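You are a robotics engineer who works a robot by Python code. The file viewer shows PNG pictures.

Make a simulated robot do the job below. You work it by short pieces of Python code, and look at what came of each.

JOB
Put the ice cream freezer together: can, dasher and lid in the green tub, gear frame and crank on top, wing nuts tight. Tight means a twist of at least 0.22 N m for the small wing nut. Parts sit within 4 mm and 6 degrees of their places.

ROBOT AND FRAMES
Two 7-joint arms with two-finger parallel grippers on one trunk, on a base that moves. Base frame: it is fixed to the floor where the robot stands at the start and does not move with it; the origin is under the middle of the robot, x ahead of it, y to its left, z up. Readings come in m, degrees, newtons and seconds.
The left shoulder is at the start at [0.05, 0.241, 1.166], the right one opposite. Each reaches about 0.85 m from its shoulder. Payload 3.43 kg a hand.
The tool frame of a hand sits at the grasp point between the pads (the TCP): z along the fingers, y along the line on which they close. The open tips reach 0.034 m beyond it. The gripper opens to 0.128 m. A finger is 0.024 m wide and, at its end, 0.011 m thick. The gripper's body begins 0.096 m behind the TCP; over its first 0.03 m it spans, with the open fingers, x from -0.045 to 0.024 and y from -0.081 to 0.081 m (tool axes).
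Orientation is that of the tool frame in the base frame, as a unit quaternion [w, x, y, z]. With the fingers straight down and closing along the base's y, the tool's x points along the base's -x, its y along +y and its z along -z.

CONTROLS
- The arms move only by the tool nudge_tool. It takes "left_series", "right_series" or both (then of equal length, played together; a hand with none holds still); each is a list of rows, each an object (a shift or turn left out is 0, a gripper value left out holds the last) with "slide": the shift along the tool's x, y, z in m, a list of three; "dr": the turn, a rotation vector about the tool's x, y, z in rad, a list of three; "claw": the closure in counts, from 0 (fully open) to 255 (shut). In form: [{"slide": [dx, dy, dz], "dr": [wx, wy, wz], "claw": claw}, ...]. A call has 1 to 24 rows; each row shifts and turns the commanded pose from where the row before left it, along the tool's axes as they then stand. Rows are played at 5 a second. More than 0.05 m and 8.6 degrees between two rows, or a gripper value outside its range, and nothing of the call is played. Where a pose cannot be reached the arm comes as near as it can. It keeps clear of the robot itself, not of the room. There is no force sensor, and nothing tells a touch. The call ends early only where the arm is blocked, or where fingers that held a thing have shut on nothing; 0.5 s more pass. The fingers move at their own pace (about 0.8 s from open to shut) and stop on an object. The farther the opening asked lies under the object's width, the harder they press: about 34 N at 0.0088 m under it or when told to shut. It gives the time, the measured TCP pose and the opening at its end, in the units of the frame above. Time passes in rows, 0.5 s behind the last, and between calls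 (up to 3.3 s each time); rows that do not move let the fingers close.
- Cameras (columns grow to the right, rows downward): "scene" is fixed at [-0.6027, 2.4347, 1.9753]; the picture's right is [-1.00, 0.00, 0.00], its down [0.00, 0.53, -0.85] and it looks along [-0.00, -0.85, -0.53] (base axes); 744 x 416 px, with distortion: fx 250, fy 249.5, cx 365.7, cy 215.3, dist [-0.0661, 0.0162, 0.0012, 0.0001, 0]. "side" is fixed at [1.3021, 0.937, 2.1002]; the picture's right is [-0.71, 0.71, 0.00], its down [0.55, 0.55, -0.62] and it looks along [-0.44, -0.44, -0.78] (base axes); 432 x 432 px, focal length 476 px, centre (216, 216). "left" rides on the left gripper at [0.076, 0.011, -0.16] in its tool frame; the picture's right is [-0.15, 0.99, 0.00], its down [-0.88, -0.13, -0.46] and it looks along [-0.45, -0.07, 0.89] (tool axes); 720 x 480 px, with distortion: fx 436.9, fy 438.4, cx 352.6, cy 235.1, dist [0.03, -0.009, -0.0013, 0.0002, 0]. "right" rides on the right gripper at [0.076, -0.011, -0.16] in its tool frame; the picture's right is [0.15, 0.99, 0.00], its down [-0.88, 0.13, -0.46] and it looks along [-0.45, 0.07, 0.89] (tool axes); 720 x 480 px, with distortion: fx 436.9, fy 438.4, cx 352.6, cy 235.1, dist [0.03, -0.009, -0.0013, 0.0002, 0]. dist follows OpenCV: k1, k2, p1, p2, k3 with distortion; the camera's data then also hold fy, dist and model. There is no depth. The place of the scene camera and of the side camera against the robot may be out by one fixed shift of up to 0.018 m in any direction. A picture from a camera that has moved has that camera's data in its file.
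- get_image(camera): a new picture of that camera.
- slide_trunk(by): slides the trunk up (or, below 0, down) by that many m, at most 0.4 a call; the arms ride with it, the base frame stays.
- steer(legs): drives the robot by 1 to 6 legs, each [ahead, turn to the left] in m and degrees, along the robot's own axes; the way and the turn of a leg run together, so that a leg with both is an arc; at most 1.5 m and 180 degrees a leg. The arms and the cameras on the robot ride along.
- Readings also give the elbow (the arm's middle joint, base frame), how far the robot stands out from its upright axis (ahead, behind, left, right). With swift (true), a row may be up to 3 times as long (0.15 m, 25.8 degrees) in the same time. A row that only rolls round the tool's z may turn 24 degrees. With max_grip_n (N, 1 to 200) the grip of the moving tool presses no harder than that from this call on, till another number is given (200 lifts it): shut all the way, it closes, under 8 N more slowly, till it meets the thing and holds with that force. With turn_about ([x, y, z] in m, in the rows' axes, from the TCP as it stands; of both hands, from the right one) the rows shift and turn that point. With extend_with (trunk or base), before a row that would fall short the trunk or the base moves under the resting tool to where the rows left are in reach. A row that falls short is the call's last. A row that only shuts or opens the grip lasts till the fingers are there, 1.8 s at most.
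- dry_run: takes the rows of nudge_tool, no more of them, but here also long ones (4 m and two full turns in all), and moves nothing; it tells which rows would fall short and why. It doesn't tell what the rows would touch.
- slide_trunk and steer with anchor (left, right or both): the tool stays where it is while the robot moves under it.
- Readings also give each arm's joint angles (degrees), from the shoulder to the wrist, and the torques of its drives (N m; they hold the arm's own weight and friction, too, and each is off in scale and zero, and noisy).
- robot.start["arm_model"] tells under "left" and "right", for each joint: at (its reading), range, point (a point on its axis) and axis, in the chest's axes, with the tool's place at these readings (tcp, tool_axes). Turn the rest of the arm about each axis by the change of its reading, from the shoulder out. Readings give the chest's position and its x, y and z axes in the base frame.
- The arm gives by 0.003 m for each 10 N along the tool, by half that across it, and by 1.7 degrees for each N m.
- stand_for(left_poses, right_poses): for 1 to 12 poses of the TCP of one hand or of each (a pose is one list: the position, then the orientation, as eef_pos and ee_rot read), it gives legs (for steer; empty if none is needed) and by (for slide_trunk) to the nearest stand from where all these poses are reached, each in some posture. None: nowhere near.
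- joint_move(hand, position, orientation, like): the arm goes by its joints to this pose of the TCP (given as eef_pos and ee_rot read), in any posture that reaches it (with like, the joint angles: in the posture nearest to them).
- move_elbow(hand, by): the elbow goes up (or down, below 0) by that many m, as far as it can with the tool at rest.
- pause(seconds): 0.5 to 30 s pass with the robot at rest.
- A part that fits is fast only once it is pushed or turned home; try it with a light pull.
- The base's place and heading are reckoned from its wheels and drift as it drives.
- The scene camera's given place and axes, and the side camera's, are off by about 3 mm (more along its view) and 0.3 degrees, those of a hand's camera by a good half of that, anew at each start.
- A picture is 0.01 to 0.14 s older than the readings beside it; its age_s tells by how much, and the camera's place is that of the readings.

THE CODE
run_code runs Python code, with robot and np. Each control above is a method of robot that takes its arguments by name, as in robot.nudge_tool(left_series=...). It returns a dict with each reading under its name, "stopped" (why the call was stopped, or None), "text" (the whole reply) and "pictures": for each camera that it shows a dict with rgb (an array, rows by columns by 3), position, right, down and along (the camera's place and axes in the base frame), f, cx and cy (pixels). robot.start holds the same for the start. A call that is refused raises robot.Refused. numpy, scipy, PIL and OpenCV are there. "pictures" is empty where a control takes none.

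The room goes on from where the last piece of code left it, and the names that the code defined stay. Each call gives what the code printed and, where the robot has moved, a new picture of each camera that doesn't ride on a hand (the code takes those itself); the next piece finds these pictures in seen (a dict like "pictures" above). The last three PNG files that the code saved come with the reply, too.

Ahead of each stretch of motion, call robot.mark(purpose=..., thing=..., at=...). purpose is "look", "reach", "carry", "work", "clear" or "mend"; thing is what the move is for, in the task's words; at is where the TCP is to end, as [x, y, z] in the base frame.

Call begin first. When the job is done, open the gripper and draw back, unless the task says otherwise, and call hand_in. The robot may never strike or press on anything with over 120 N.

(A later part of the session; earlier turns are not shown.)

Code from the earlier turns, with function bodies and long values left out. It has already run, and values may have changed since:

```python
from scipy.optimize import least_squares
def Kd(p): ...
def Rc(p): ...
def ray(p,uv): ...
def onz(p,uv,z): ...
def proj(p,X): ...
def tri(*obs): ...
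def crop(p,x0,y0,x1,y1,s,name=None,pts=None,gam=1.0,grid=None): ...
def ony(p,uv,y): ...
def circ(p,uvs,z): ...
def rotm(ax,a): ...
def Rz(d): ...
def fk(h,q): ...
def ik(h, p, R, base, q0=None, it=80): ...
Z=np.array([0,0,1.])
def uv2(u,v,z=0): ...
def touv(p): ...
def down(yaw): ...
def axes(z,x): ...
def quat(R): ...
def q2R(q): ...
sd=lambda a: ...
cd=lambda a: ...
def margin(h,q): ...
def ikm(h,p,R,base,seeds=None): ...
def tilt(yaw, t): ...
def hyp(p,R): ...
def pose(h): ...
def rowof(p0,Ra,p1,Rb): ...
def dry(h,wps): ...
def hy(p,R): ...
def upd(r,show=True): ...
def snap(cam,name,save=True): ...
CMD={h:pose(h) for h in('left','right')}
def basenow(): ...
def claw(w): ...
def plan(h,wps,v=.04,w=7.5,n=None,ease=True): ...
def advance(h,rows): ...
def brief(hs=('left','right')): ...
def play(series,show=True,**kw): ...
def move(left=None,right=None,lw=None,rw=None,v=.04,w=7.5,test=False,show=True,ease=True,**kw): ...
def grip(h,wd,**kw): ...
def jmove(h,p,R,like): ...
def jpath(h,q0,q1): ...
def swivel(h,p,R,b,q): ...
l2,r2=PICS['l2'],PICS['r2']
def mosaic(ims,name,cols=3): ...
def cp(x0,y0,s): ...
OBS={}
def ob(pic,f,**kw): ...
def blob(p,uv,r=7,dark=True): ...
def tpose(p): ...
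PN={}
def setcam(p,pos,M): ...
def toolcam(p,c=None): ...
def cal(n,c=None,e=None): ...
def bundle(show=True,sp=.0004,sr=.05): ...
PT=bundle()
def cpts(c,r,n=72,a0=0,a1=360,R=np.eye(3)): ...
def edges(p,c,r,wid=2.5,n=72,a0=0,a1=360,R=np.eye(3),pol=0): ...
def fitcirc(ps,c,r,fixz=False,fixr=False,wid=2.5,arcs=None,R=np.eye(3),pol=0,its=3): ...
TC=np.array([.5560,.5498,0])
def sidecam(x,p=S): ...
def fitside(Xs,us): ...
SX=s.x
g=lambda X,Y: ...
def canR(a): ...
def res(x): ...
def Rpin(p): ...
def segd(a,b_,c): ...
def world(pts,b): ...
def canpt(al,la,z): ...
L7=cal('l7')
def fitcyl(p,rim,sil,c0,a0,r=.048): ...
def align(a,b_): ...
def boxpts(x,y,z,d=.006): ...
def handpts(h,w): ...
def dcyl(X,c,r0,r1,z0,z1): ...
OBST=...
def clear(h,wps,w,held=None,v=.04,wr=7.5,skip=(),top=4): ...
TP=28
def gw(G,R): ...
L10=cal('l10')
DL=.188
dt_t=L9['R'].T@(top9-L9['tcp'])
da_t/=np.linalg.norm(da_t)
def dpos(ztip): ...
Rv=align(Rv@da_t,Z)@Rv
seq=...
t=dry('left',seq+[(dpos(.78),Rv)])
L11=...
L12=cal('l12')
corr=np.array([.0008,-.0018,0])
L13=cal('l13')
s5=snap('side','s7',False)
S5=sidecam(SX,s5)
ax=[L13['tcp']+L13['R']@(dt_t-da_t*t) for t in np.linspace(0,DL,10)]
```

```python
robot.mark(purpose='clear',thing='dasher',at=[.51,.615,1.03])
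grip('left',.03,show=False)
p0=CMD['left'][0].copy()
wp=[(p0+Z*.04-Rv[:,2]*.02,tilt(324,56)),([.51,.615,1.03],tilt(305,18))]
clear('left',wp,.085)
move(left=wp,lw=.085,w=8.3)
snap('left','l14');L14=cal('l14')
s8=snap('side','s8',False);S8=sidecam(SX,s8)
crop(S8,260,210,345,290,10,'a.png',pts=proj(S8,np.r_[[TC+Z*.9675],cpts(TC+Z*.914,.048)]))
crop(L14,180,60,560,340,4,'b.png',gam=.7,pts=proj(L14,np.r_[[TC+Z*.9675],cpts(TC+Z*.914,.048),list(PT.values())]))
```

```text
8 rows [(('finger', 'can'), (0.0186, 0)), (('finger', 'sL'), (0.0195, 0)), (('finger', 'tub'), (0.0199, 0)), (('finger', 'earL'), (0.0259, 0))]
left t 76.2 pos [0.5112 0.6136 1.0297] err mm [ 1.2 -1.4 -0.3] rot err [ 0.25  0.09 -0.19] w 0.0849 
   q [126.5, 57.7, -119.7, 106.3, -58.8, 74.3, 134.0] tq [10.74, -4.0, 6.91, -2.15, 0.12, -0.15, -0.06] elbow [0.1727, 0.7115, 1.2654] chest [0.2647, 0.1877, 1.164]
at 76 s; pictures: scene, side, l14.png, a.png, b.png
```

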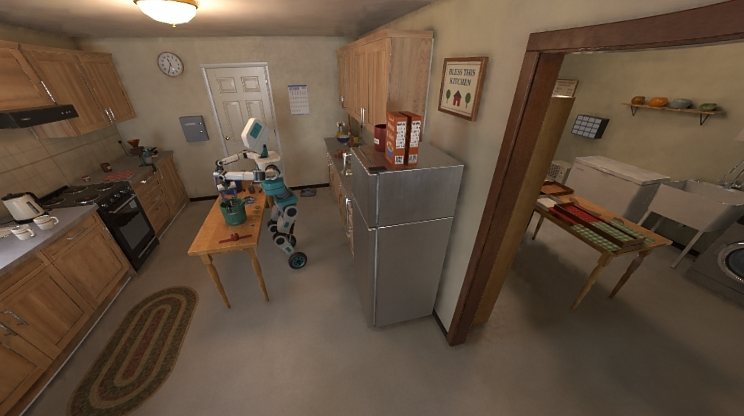

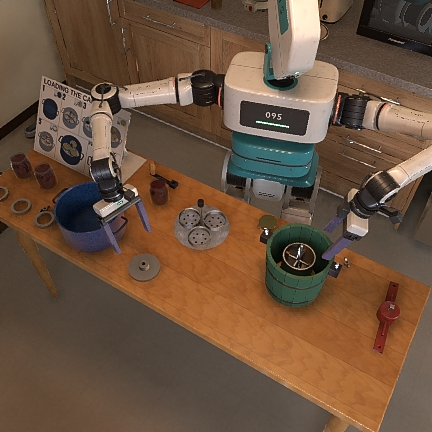

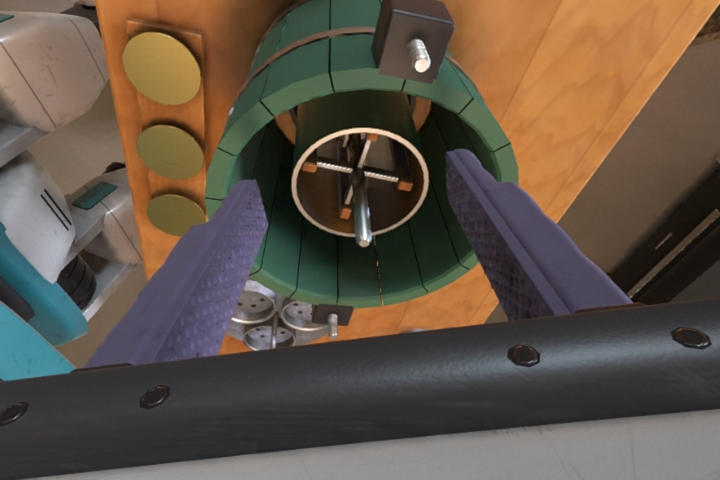

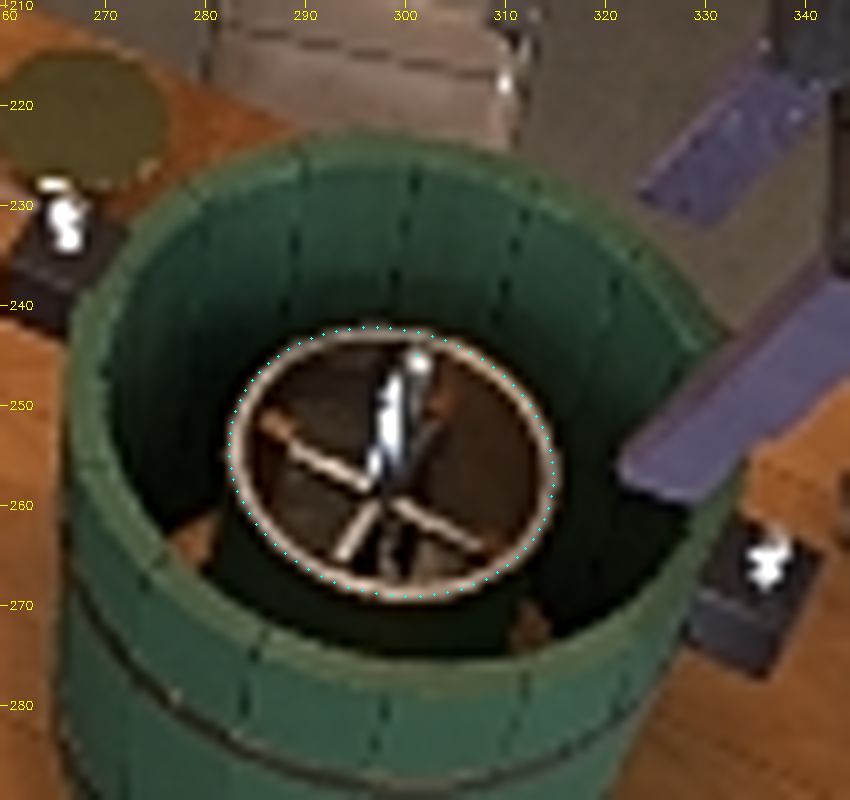

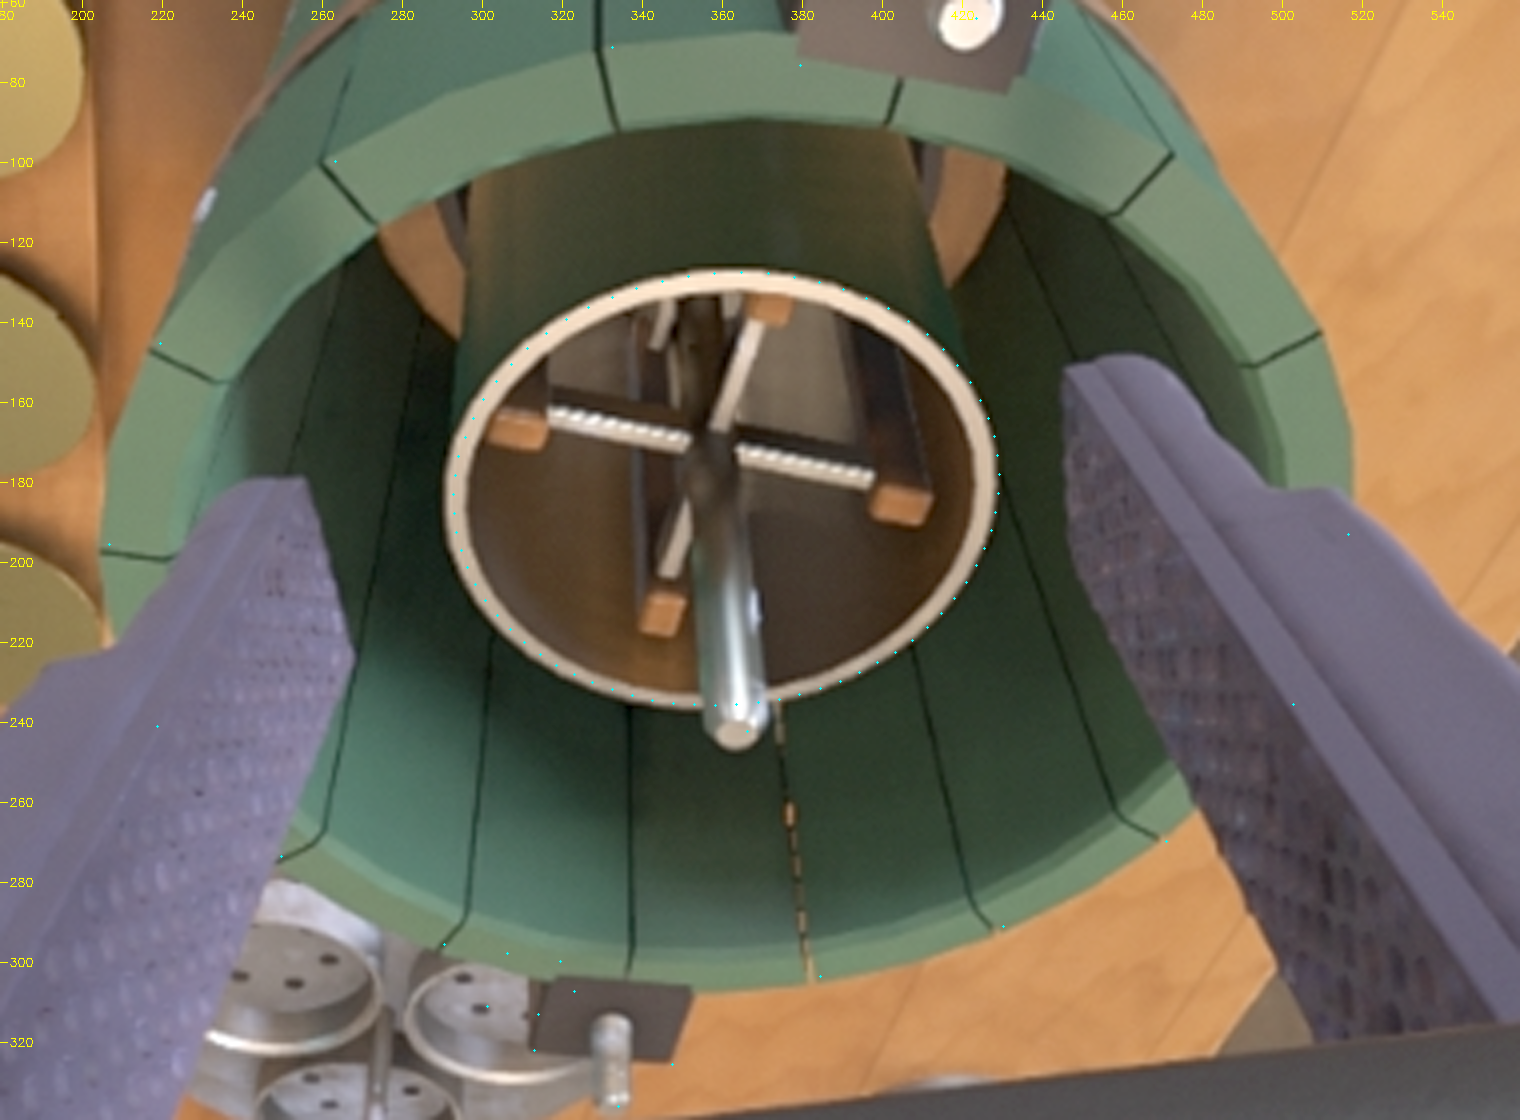

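```python
ob('l14',cp(180,60,4),k9=(597,48),k10=(321,162),k11=(149,350),k12=(100,551),k15=(440,950),k1=(812,984),k2=(994,931),k3=(1160,841),k7=(1174,152),sL=(969,18),eLi=(795,54),eRn=(526,1046),eRf=(672,1062))
ob('r10',cp(80,0,3),k9=(317,87),k10=(138,320),k11=(110,602),k4=(1409,137),k3=(1514,406),k2=(1503,677),eLi=(236,162),nutL=(64,516))
ob('l7',cp(280,0,4),nutL=(1107.5,190),eLn=(566,30),eLf=(345,68))
ob('l7',None,fh1=blob(L7,(566,222),9),fh2=blob(L7,(344.8,281.5),8));ob('l2',None,fh1=blob(l2,(629.5,20),8))
PT=bundle(sp=.0009,sr=.12)
L14=cal('l14');L7=cal('l7')
print({k:PT[k] for k in('sL','sR','sq','nutL','fh1','lid')})
K_=np.array([v for k,v in PT.items() if k[0]=='k']);A=np.c_[2*K_[:,:2],np.ones(len(K_))];s=np.linalg.lstsq(A,(K_[:,:2]**2).sum(1),rcond=None)[0];print(s[:2],np.sqrt(s[2]+s[0]**2+s[1]**2),K_[:,2].mean(),(PT['sL']+PT['sR'])/2,np.linalg.norm(PT['sL']-PT['sR']))
tipuv=cp(180,60,4)(736,734)
print(tri((L14,tipuv),(S8,(301.3,245.2))),onz(L14,tipuv,.9675))
print('can',fitcirc([L14],TC+Z*.914,.048,fixr=True,wid=3,pol=-1))
fh2=onz(L7,OBS['fh2']['l7'],PT['fh1'][2]);d=fh2-PT['fh1'];fhd=np.degrees(np.arctan2(d[1],d[0]));print(fh2,np.linalg.norm(d),fhd,(fh2+PT['fh1'])/2)
print('housing',fitcirc([cal('l1'),cal('l2')],[.4384,.8266,.80],.029,wid=4))
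print('lid',fitcirc([cal('r13')],[.8662,.1786,.7919],.0058,fixz=True,wid=4))
```

```text
{'l1': 0.73, 'l14': 1.48, 'l2': 1.27, 'l7': 0.6, 'r1': 0.88, 'r10': 51.1, 'r2': 0.09, 'tips': 0.74, 'prior': 21.35} tip [-0.4343  0.545  -2.4693]
left [-2.8404 -1.3889  1.4657] [-0.0596 -0.2171 -0.1025]
right [-1.3441 -2.1983 -1.492 ] [-0.7159 -0.3992 -0.0192]
l1 [0.62 1.06 1.5 ] [-0.04  0.04 -0.05]
l14 [ 0.42  0.94 -0.58] [-0.1  -0.14 -0.1 ]
l2 [0.12 0.63 0.64] [-0.05  0.05  0.04]
l7 [ 0.17 -0.31  0.46] [-0.13  0.19  0.02]
r1 [ 1.11  0.42 -0.84] [ 0.2  -0.07 -0.02]
r10 [ -5.37 -19.05  -1.75] [15.34 -5.57  9.99]
r2 [-0.54 -0.7   0.37] [-0.02  0.05  0.07]
{'sL': array([0.5269, 0.6592, 0.9643]), 'sR': array([0.5846, 0.4424, 0.9646]), 'sq': array([0.4366, 0.8271, 0.825 ]), 'nutL': array([0.3705, 0.6267, 0.7729]), 'fh1': array([0.3334, 0.7844, 0.7717]), 'lid': array([0.8663, 0.1788, 0.7861])}
[0.5552 0.5505] 0.09965088932552461 0.9445410235244681 [0.5557 0.5508 0.9645] 0.2243023262088417
(array([0.5554, 0.5498, 0.967 ]), [array([ 0.5, -0.5]), array([-0. , -0.1])]) [0.5551 0.5497 0.9675]
can (array([0.555 , 0.5519, 0.9159]), 0.048, 0.09, [69])
[0.5394 0.8681 0.7717] 0.2224404051085336 22.105723055295357 [0.4364 0.8262 0.7717]
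housing (array([0.4367, 0.8259, 0.8036]), 0.02959, 0.21, [62, 65])
lid (array([0.8683, 0.1778, 0.7919]), 0.00583, 0.08, [72])
at 76 s; pictures: none, as the robot has not moved
```

```python
for k in OBS: OBS[k].pop('r10',None)
PN.pop('r10');PT=bundle(False,sp=.0009,sr=.12)
def obnear(pic,f,pts,tol=9):
    p=cal(pic);ks=list(PT);U_=proj(p,[PT[k] for k in ks])
    for xy_ in pts:
        uv=np.array(f(*xy_) if f else xy_);d=np.linalg.norm(U_-uv,axis=1);i=d.argmin()
        if d[i]<tol:OBS[ks[i]][pic]=uv;print(ks[i],round(d[i],1),end='; ')
    print()
obnear('r10',cp(80,0,3),[(138,320),(110,602),(1409,137),(1514,406),(1503,677),(236,162),(64,516)])
PT=bundle(sp=.0009,sr=.12)
L14=cal('l14');L7=cal('l7')
print({k:PT[k] for k in('sL','sR','sq','nutL','fh1','lid')})
K_=np.array([v for k,v in PT.items() if k[0]=='k']);A=np.c_[2*K_[:,:2],np.ones(len(K_))];s=np.linalg.lstsq(A,(K_[:,:2]**2).sum(1),rcond=None)[0];print(s[:2],np.sqrt(s[2]+s[0]**2+s[1]**2),K_[:,2].mean(),(PT['sL']+PT['sR'])/2,np.linalg.norm(PT['sL']-PT['sR']))
print(tri((L14,tipuv),(S8,(301.3,245.2))),onz(L14,tipuv,.9675))
print('can',fitcirc([L14],TC+Z*.914,.048,fixr=True,wid=3,pol=-1))
fh2=onz(L7,OBS['fh2']['l7'],PT['fh1'][2]);d=fh2-PT['fh1'];fhd=np.degrees(np.arctan2(d[1],d[0]));print(fh2,np.linalg.norm(d),fhd,(fh2+PT['fh1'])/2)
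print('housing',fitcirc([cal('l1'),cal('l2')],[.4384,.8266,.80],.029,wid=4))
print('lid',fitcirc([cal('r13')],[.8662,.1786,.7919],.0058,fixz=True,wid=4))
```

```text
k9 2.0; k10 2.2; k4 0.9; k3 0.4; k2 1.3; eLi 2.6; nutL 1.2; 
{'l1': 0.5, 'l14': 0.81, 'l2': 0.61, 'l7': 0.18, 'r1': 0.74, 'r10': 0.42, 'r2': 0.07, 'tips': 0.57, 'prior': 0.55} tip [-0.3401  0.7206 -0.9863]
left [-2.0622 -0.762   2.7294] [ 0.1387 -0.0909 -0.047 ]
right [ 1.5013 -1.5498  0.1342] [-0.0114 -0.1118 -0.0558]
l1 [0.43 0.03 0.88] [ 0.06  0.02 -0.  ]
l14 [ 0.63  0.23 -0.37] [-0.01 -0.02 -0.02]
l2 [-0.53 -0.06  0.76] [ 0.01 -0.02  0.06]
l7 [-0.09 -0.38 -0.15] [-0.03 -0.02  0.03]
r1 [-0.04  0.13 -0.91] [0.03 0.02 0.04]
r10 [-0.15  0.46 -0.3 ] [-0.05 -0.06 -0.06]
r2 [-0.23 -0.41  0.12] [-0.01  0.02  0.03]
{'sL': array([0.5268, 0.6585, 0.9638]), 'sR': array([0.5842, 0.4419, 0.9645]), 'sq': array([0.4372, 0.8263, 0.8242]), 'nutL': array([0.3722, 0.6272, 0.7695]), 'fh1': array([0.3337, 0.785 , 0.7676]), 'lid': array([0.8663, 0.1787, 0.7893])}
[0.555 0.55 ] 0.09943357800438957 0.9443866520997317 [0.5555 0.5502 0.9641] 0.22406964336589966
(array([0.5553, 0.5497, 0.9668]), [array([ 0.5, -0.6]), array([-0.1, -0.2])]) [0.5549 0.5496 0.9675]
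can (array([0.555 , 0.551 , 0.9152]), 0.048, 0.1, [69])
[0.5407 0.8696 0.7676] 0.22355421468145822 22.234066579394852 [0.4372 0.8273 0.7676]
housing (array([0.4375, 0.8251, 0.8029]), 0.02958, 0.2, [62, 64])
lid (array([0.868 , 0.1771, 0.7919]), 0.00581, 0.09, [72])
at 76 s; pictures: none, as the robot has not moved
```

```python
TC=np.array([.5553,.5501,0]);OBST['shaft']=(TC,0,.005,.78,.968)
Rl=tilt(-100,-10);pl=np.array([.867,.178,.785])-Rl[:,2]*.026
FC=np.array([.4373,.8262,0]);Rf=down(292.2)
robot.mark(purpose='reach',thing='lid',at=list(pl))
move(left=[([.465,.75,1.02],tilt(296,6)),(FC+Z*.885,Rf)],right=[(pl+Z*.045,Rl)],rw=.055)
snap('left','l15');snap('right','r14');R14=cal('r14');L15=cal('l15')
print(R14['tcp']-CMD['right'][0])
print('lid',fitcirc([R14],[.867,.178,.773],.0514,fixr=True,wid=5),'hub',fitcirc([R14],[.867,.178,.791],.01674,fixz=True,wid=4),'hole',fitcirc([R14],[.867,.178,.791],.0058,fixz=True,wid=4))
```

```text
left t 78.4 pos [0.4366 0.8241 0.8816] err mm [-0.7 -2.1 -3.4] rot err [ 0.03 -0.16  0.07] w 0.0849 
   q [105.6, 63.6, -121.0, 83.1, -80.8, 74.1, 96.6] tq [11.74, -2.15, 6.28, -0.99, -0.17, -0.11, 0.04] elbow [0.1623, 0.7275, 1.1974] chest [0.264, 0.1865, 1.1662]
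right t 78.4 pos [0.8621 0.1741 0.8598] err mm [-4.1  0.5  4.2] rot err [-0.3   0.18 -0.08] w 0.0551 
   q [79.6, 61.0, -89.4, 93.6, -92.8, 72.6, -15.5] tq [11.3, 1.61, 8.25, 0.89, 0.01, -0.17, 0.1] elbow [0.7145, -0.1258, 1.1379] chest [0.264, 0.1865, 1.1662]
[-0.0041  0.0015  0.0024]
lid (array([0.8666, 0.1791, 0.7722]), 0.0514, 0.1, [60]) hub (array([0.8666, 0.1792, 0.791 ]), 0.01675, 0.09, [72]) hole (array([0.8666, 0.1792, 0.791 ]), 0.00589, 0.0, [72])
at 78 s; pictures: scene, side, l15.png, r14.png
```

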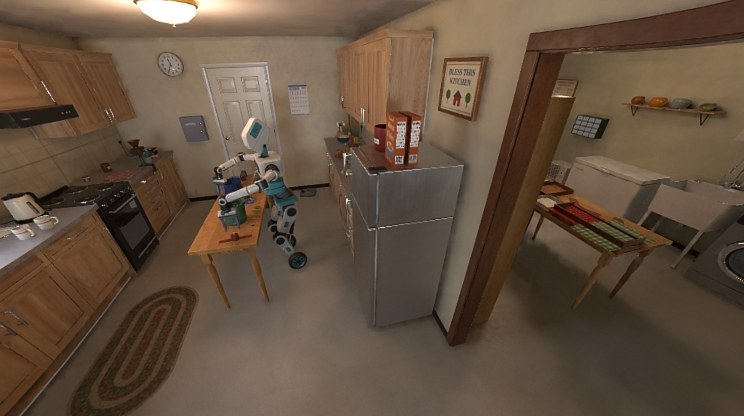

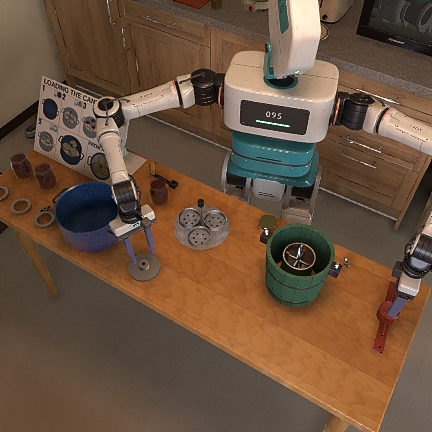

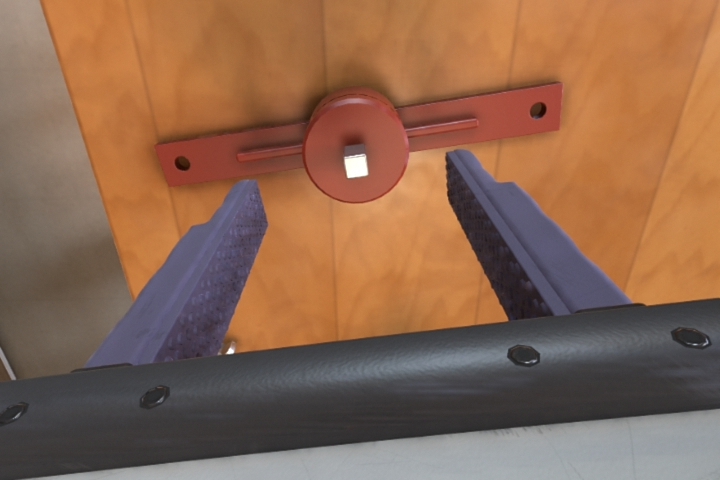

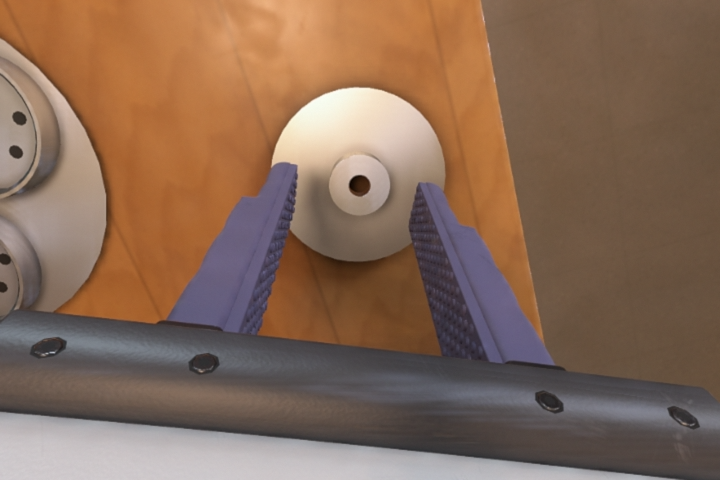

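```python
pl=np.array([.8666,.1792,.7845])-Rl[:,2]*.026
move(right=[(pl-np.array([-.0038,.001,.002]),Rl)],v=.018,rw=.048)
play({'right':[{'claw':255},{}]})
snap('right','r15');R15=cal('r15');print(R15['tcp']-pl)
def intool(p,X): return (np.array(X)-p['tcp'])@p['R']
lidc=fitcirc([R15],[.8666,.1792,.7722],.0514,fixr=True,wid=5);hubc=fitcirc([R15],lidc[0]+Z*.0187,.0058,fixz=True,wid=4)
print(lidc,hubc,intool(R15,hubc[0]));hub_t=intool(R15,hubc[0]);lz_t=R15['R'].T@Z
```

```text
right t 79.7 pos [0.866  0.1726 0.8114] err mm [-3.6 -1.2  3.3] rot err [-0.3   0.18 -0.08] w 0.0479 
   q [74.5, 59.1, -90.7, 89.7, -95.0, 66.7, -17.3] tq [11.28, 2.79, 7.37, 1.73, 0.06, -0.37, 0.06] elbow [0.7169, -0.1202, 1.1174] chest [0.264, 0.1867, 1.1661]
right t 80.6 pos [0.8661 0.1726 0.8113] err mm [-3.5 -1.2  3.2] rot err [-0.3   0.18 -0.08] w 0.0332 
   q [74.4, 59.2, -90.7, 89.7, -95.0, 66.7, -17.3] tq [11.99, 2.06, 7.48, 1.29, 0.27, -0.1, 0.05] elbow [0.7169, -0.1202, 1.1174] chest [0.264, 0.1867, 1.1661]
[ 0.0011 -0.0021 -0.0001]
(array([0.8677, 0.1787, 0.7725]), 0.0514, 0.09, [59]) (array([0.8678, 0.1788, 0.7912]), 0.00596, 0.1, [72]) [ 0.0029 -0.0002  0.0196]
at 81 s; pictures: scene, side, r15.png
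```

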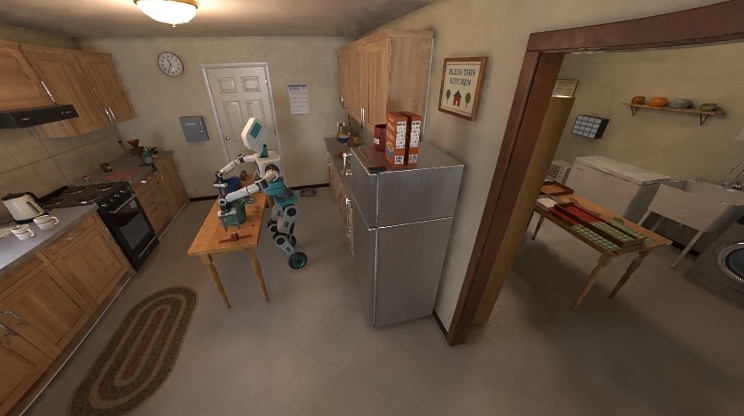

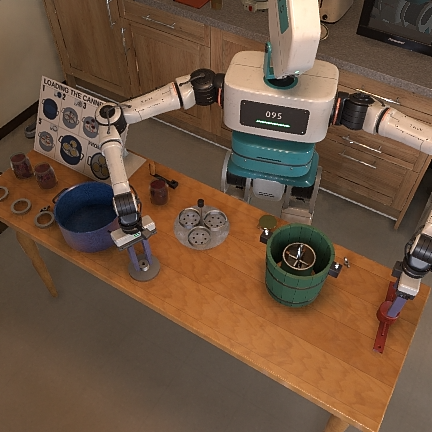

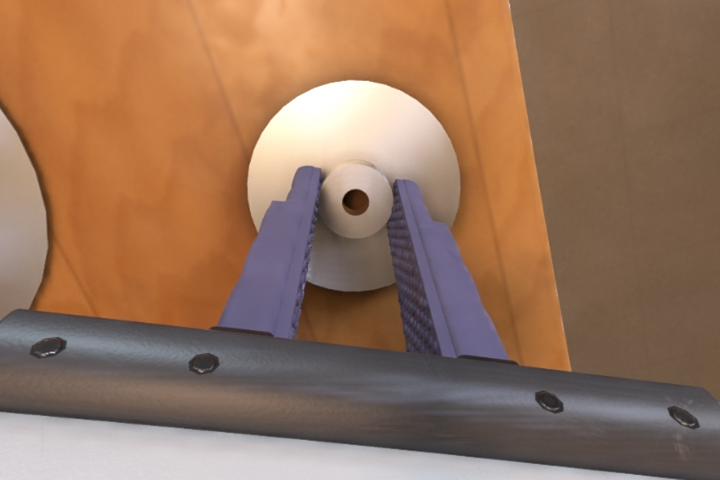

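```python
Rl2=Rz(-43)@Rl
def lidpos(zhub): return TC+Z*zhub-Rl2@hub_t
held=np.concatenate([cpts(hub_t-lz_t*t,r,24,R=axes(lz_t,[0,1,0])) for t,r in((.019,.0514),(.024,.0514),(.036,.045),(.036,.03),(.036,.015))])
p0=CMD['right'][0]
wp=[(p0+[-.003,.005,.06],Rl,.03),([.78,.29,1.02],Rz(-15)@Rl),([.63,.47,1.075],Rz(-35)@Rl),(lidpos(1.035)+[.004,-.002,0],Rl2),(lidpos(1.014)+[.002,0,0],Rl2,.015)]
clear('right',wp,.034,held);print(dry('right',[w[:2] for w in wp]+[(lidpos(.93),Rl2)]))
robot.mark(purpose='carry',thing='lid',at=list(lidpos(.937)))
move(right=wp)
snap('right','r16');R16=cal('r16');print(R16['tcp']-CMD['right'][0],R16['tcp']+R16['R']@hub_t,R16['R']@lz_t)
crop(R16,120,0,580,370,3,'a.png',gam=.7,pts=proj(R16,np.r_[list(PT.values()),cpts(R16['tcp']+R16['R']@hub_t,.01674,24)]))
```

```text
19 rows [(('held', 'hub'), (-0.0068, 0)), (('held', 'lid'), (-0.0064, 0)), (('finger', 'hub'), (-0.0041, 0)), (('held', 'table'), (0.0061, 0))]
every row is in reach
right t 84.7 pos [0.5519 0.5486 1.0348] err mm [-0.5  2.4  2. ] rot err [-0.41 -0.19  0.3 ] w 0.0332 
   q [104.6, -15.1, -87.5, 66.3, -86.2, 92.5, 76.2] tq [12.96, 2.57, 7.0, -0.4, -0.21, -0.18, 0.01] elbow [0.6237, 0.2423, 1.2401] chest [0.2639, 0.1868, 1.166]
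[-0.002   0.0035  0.0017] [0.5553 0.5535 1.0157] [-0.0042  0.0051  1.    ]
at 85 s; pictures: scene, side, r16.png, a.png
```

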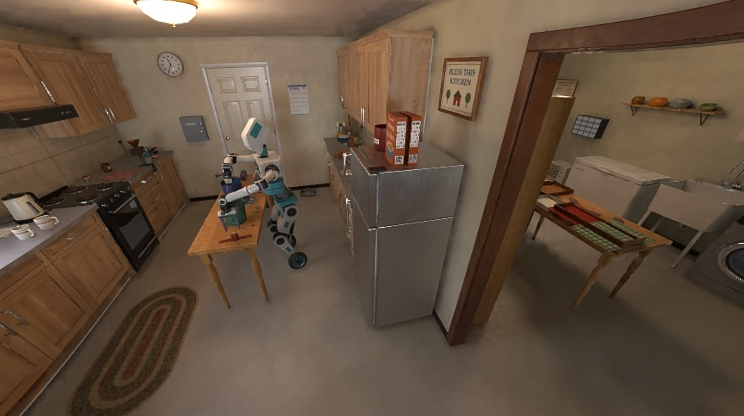

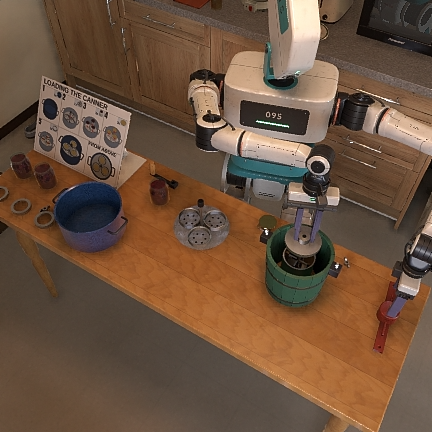

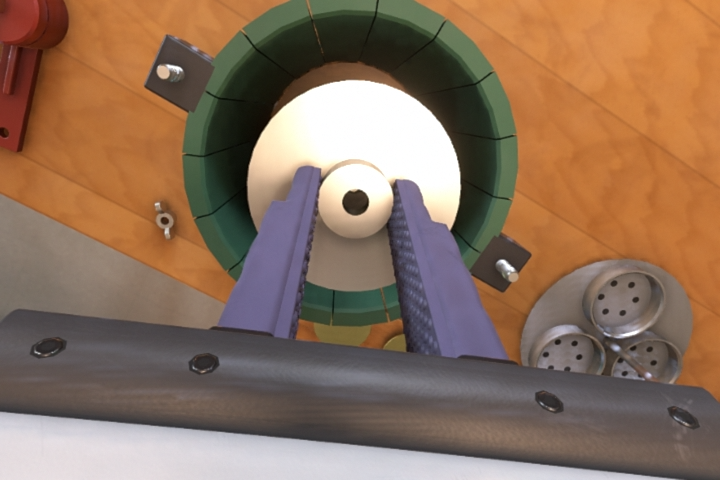

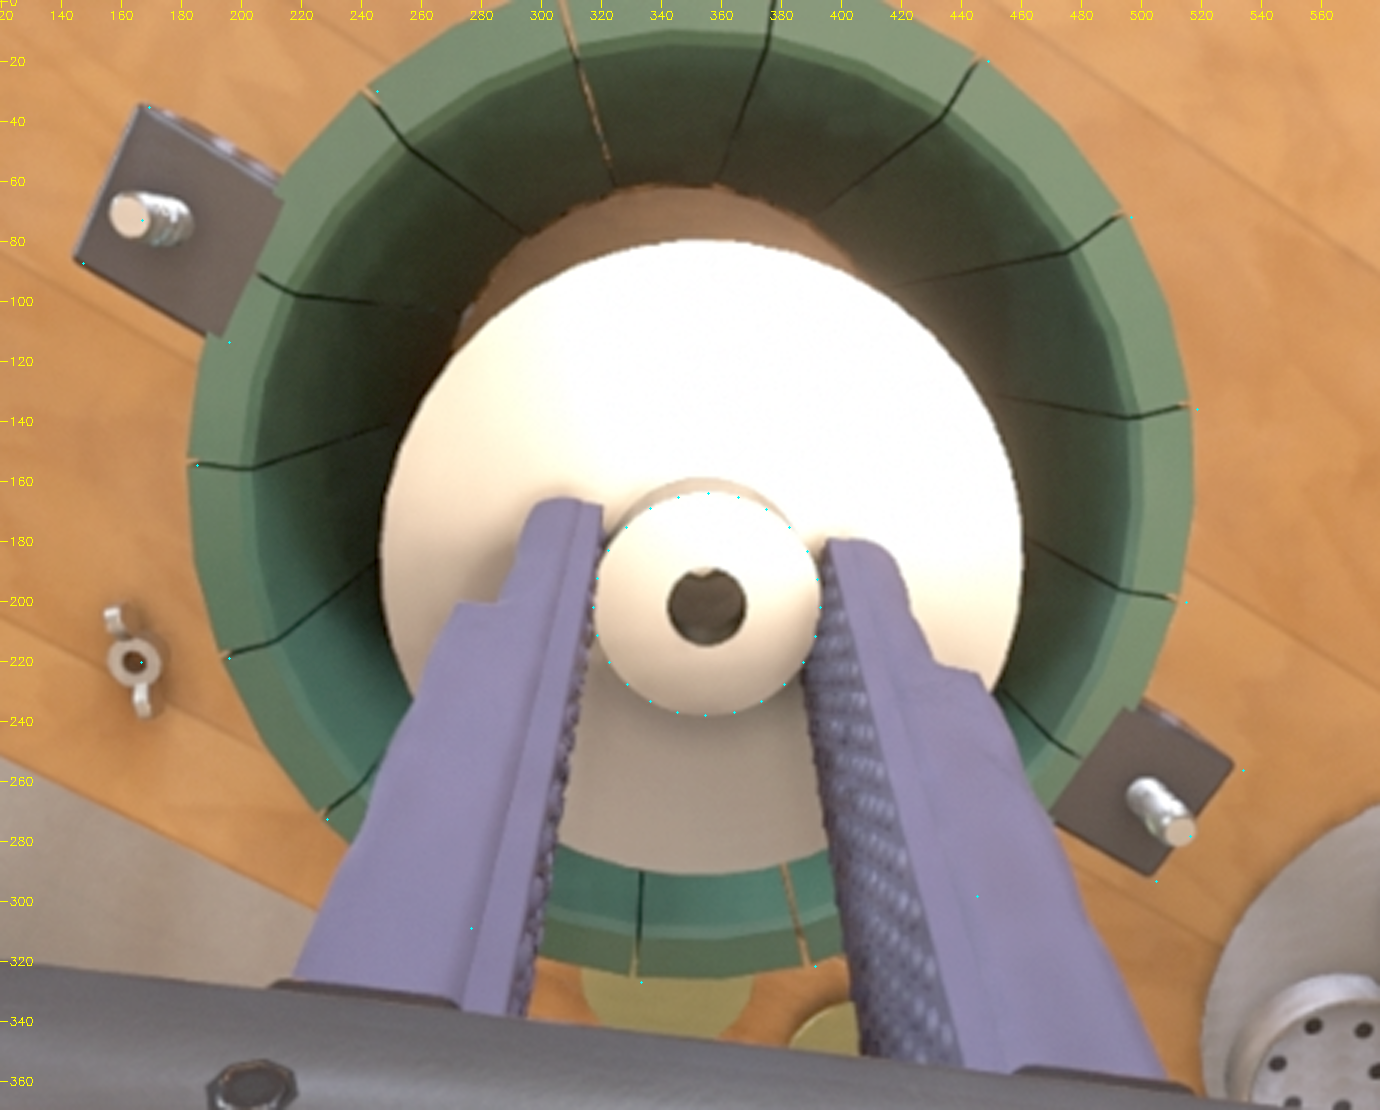

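```python
def localize(n,sp=.002,sr=.12,ks=None):
    ks=ks or [k for k in OBS if n in OBS[k] and k in PT];X=np.array([PT[k] for k in ks]);u=np.array([OBS[k][n] for k in ks])
    s=least_squares(lambda e:np.r_[(proj(cal(n,None,e),X)-u).ravel()/.4,e/np.array([sp]*3+[np.radians(sr)]*3)],np.zeros(6),x_scale=.001,loss='soft_l1')
    PN[n]=s.x;print('loc',n,np.round(s.x[:3]*1000,2),np.round(np.degrees(s.x[3:]),2),'rms px',round(float(np.sqrt((s.fun[:-6]**2).mean())*.4),2));return cal(n)
obnear('r16',cp(120,0,3),[(129,215),(1179,830),(72,260),(139,102),(186,460),(217,655),(317,816),(633,978),(807,966),(1180,598),(1191,403),(1125,211),(980,55),(364,88),(1236,766),(1148,877),(133.5,662)])
R16=localize('r16');hb=R16['tcp']+R16['R']@(hub_t-lz_t*.036);print('hole bottom',hb,'tip',TC)
s9=snap('side','s9',False);S9=sidecam(SX,s9)
crop(S9,270,215,335,280,12,'a.png',pts=proj(S9,np.r_[[TC+Z*.9675],cpts(hb+Z*.0173,.0514)]))
```

```text
sL 5.0; sR 4.3; eLn 4.0; eLf 3.9; k9 4.2; k10 4.4; k11 3.9; k13 3.3; k14 2.7; k1 2.8; k2 3.1; k3 3.0; k4 3.6; k7 4.6; eRf 3.0; eRn 3.1; nutL 2.6; 
loc r16 [ 0.58 -2.   -0.34] [-0.02 -0.05 -0.04] rms px 0.47
hole bottom [0.556  0.5513 0.9793] tip [0.5553 0.5501 0.    ]
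at 85 s; pictures: a.png
```

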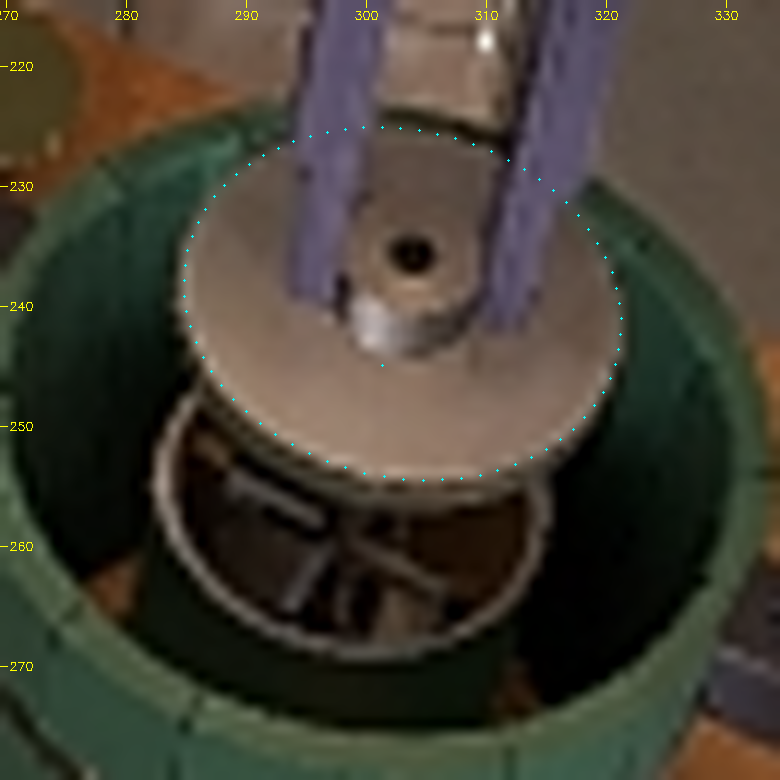

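```python
p0=CMD['right'][0]+[-.0008,-.0013,0];Rr=align(R16['R']@lz_t,Z)@CMD['right'][1];p0=p0+CMD['right'][1]@hub_t-Rr@hub_t
move(right=[(p0-Z*.015,Rr),(p0-Z*.058,Rr)],v=.01)
snap('right','r17',False);R17=cal('r17',None,PN['r16']);print(R17['tcp']-CMD['right'][0],R17['tcp']+R17['R']@hub_t,R17['R']@lz_t)
crop(R17,60,0,640,370,3,'a.png',gam=.7,pts=proj(R17,np.r_[list(PT.values()),cpts(R17['tcp']+R17['R']@hub_t,.01674,24)]))
```

```text
right t 86.6 pos [0.5483 0.5442 0.9745] err mm [-3.4 -0.6 -0.3] rot err [-0.27  0.05  0.  ] w 0.0332 
   q [99.0, -13.6, -92.1, 71.1, -89.9, 86.9, 79.8] tq [13.07, 2.1, 6.9, -0.39, -0.19, -0.24, 0.04] elbow [0.6357, 0.2414, 1.209] chest [0.2639, 0.1868, 1.166]
[-0.002  -0.0032 -0.0002] [0.5545 0.5455 0.9558] [-0.0002  0.001   1.    ]
at 87 s; pictures: scene, side, a.png
```

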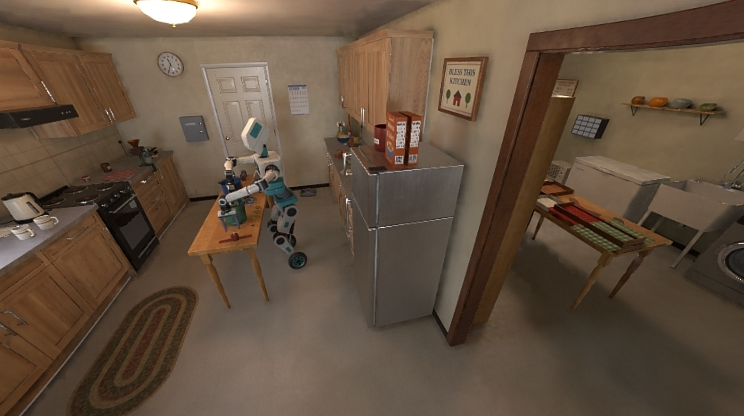

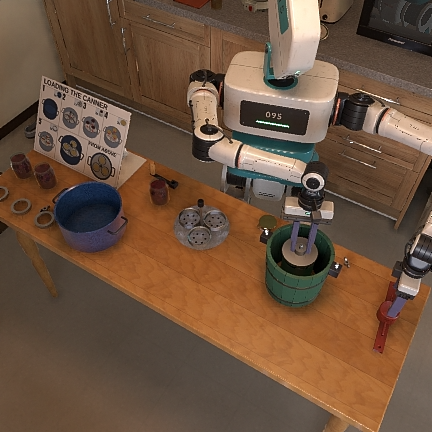

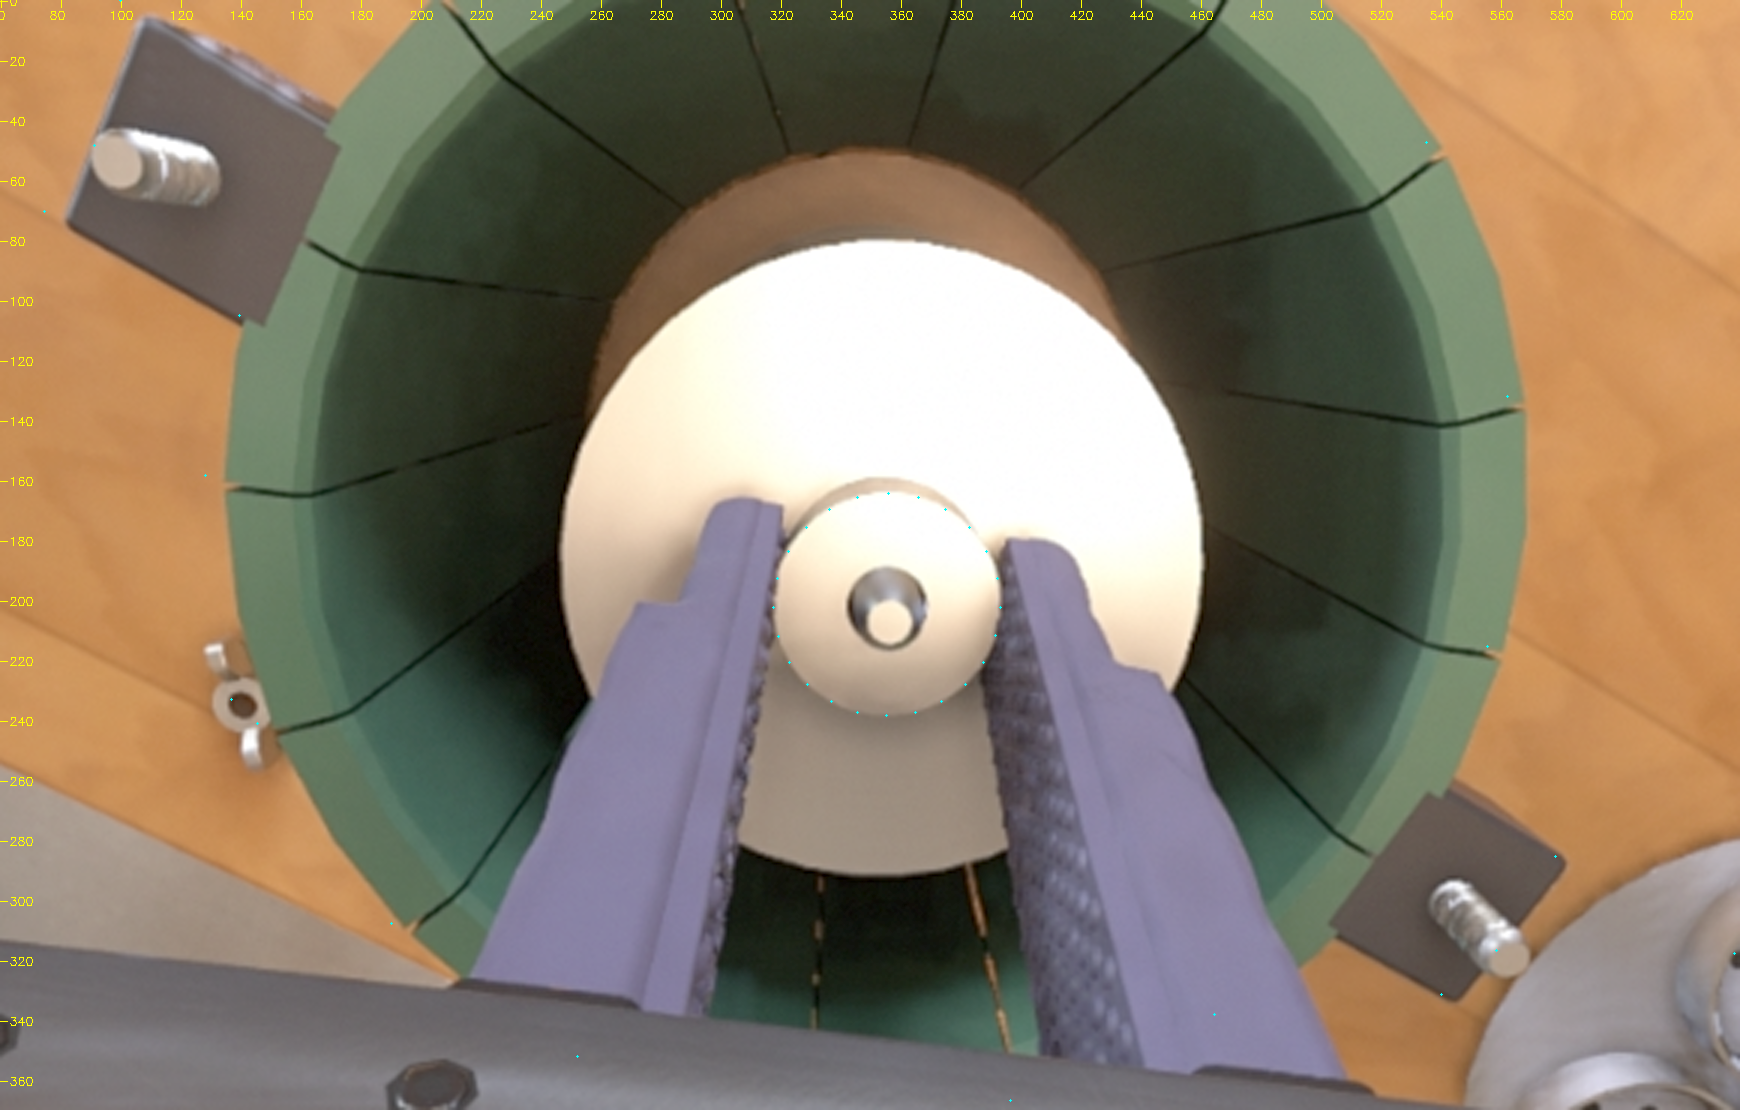

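```python
obnear('r17',cp(60,0,3),[(117,159),(1508,957),(66,222),(143,15),(225,486),(402,934),(1502,657),(1525,407),(1444,153),(1567,863),(1455,1002),(241,705),(263,326)],tol=10)
R17=localize('r17');hb=R17['tcp']+R17['R']@hub_t;print('hub',hb,R17['R']@lz_t,R17['tcp']-CMD['right'][0])
print('hub in tool',intool(R17,fitcirc([R17],hb,.01674,fixz=True)[0]),hub_t)
```

```text
sL 2.1; sR 0.5; eLn 1.8; eLf 2.6; k9 2.1; k11 2.2; k1 2.1; k2 2.6; k3 2.0; eRf 0.8; eRn 2.0; nutL 1.3; eLi 2.8; 
loc r17 [-0.2   0.86 -0.21] [-0.01 -0.08 -0.02] rms px 0.63
hub [0.5537 0.5484 0.9559] [-0.0006  0.0007  1.    ] [-0.0028 -0.0003 -0.0001]
hub in tool [ 0.003  -0.0002  0.0196] [ 0.0029 -0.0002  0.0196]
at 87 s; pictures: none, as the robot has not moved
```

```python
p0=CMD['right'][0]+[.0011,.0024,0]
robot.mark(purpose='work',thing='lid',at=list(p0-Z*.02))
move(right=[(p0-Z*.001,None,.002),(p0-Z*.024,None)],v=.005)
snap('right','r18',False);R18=cal('r18');print(R18['tcp']-CMD['right'][0],R18['tcp']+R18['R']@hub_t,R18['R']@lz_t)
crop(R18,40,0,660,370,3,'a.png',gam=.7,pts=proj(R18,np.r_[list(PT.values()),cpts(R18['tcp']+R18['R']@hub_t,.01674,24)]))
```

```text
right t 88.4 pos [0.5497 0.5473 0.9579] err mm [-3.1  0.1  7.1] rot err [-0.23 -0.06 -0.  ] w 0.0332 
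   q [97.3, -14.0, -93.7, 70.6, -91.1, 85.3, 79.8] tq [9.46, 0.86, 4.23, -0.09, 0.07, -0.3, 0.09] elbow [0.6332, 0.243, 1.1997] chest [0.2634, 0.1863, 1.1662]
[-0.0024 -0.0007  0.0051] [0.5553 0.5504 0.9371] [-0.002 -0.001  1.   ]
at 88 s; pictures: scene, side, a.png
```

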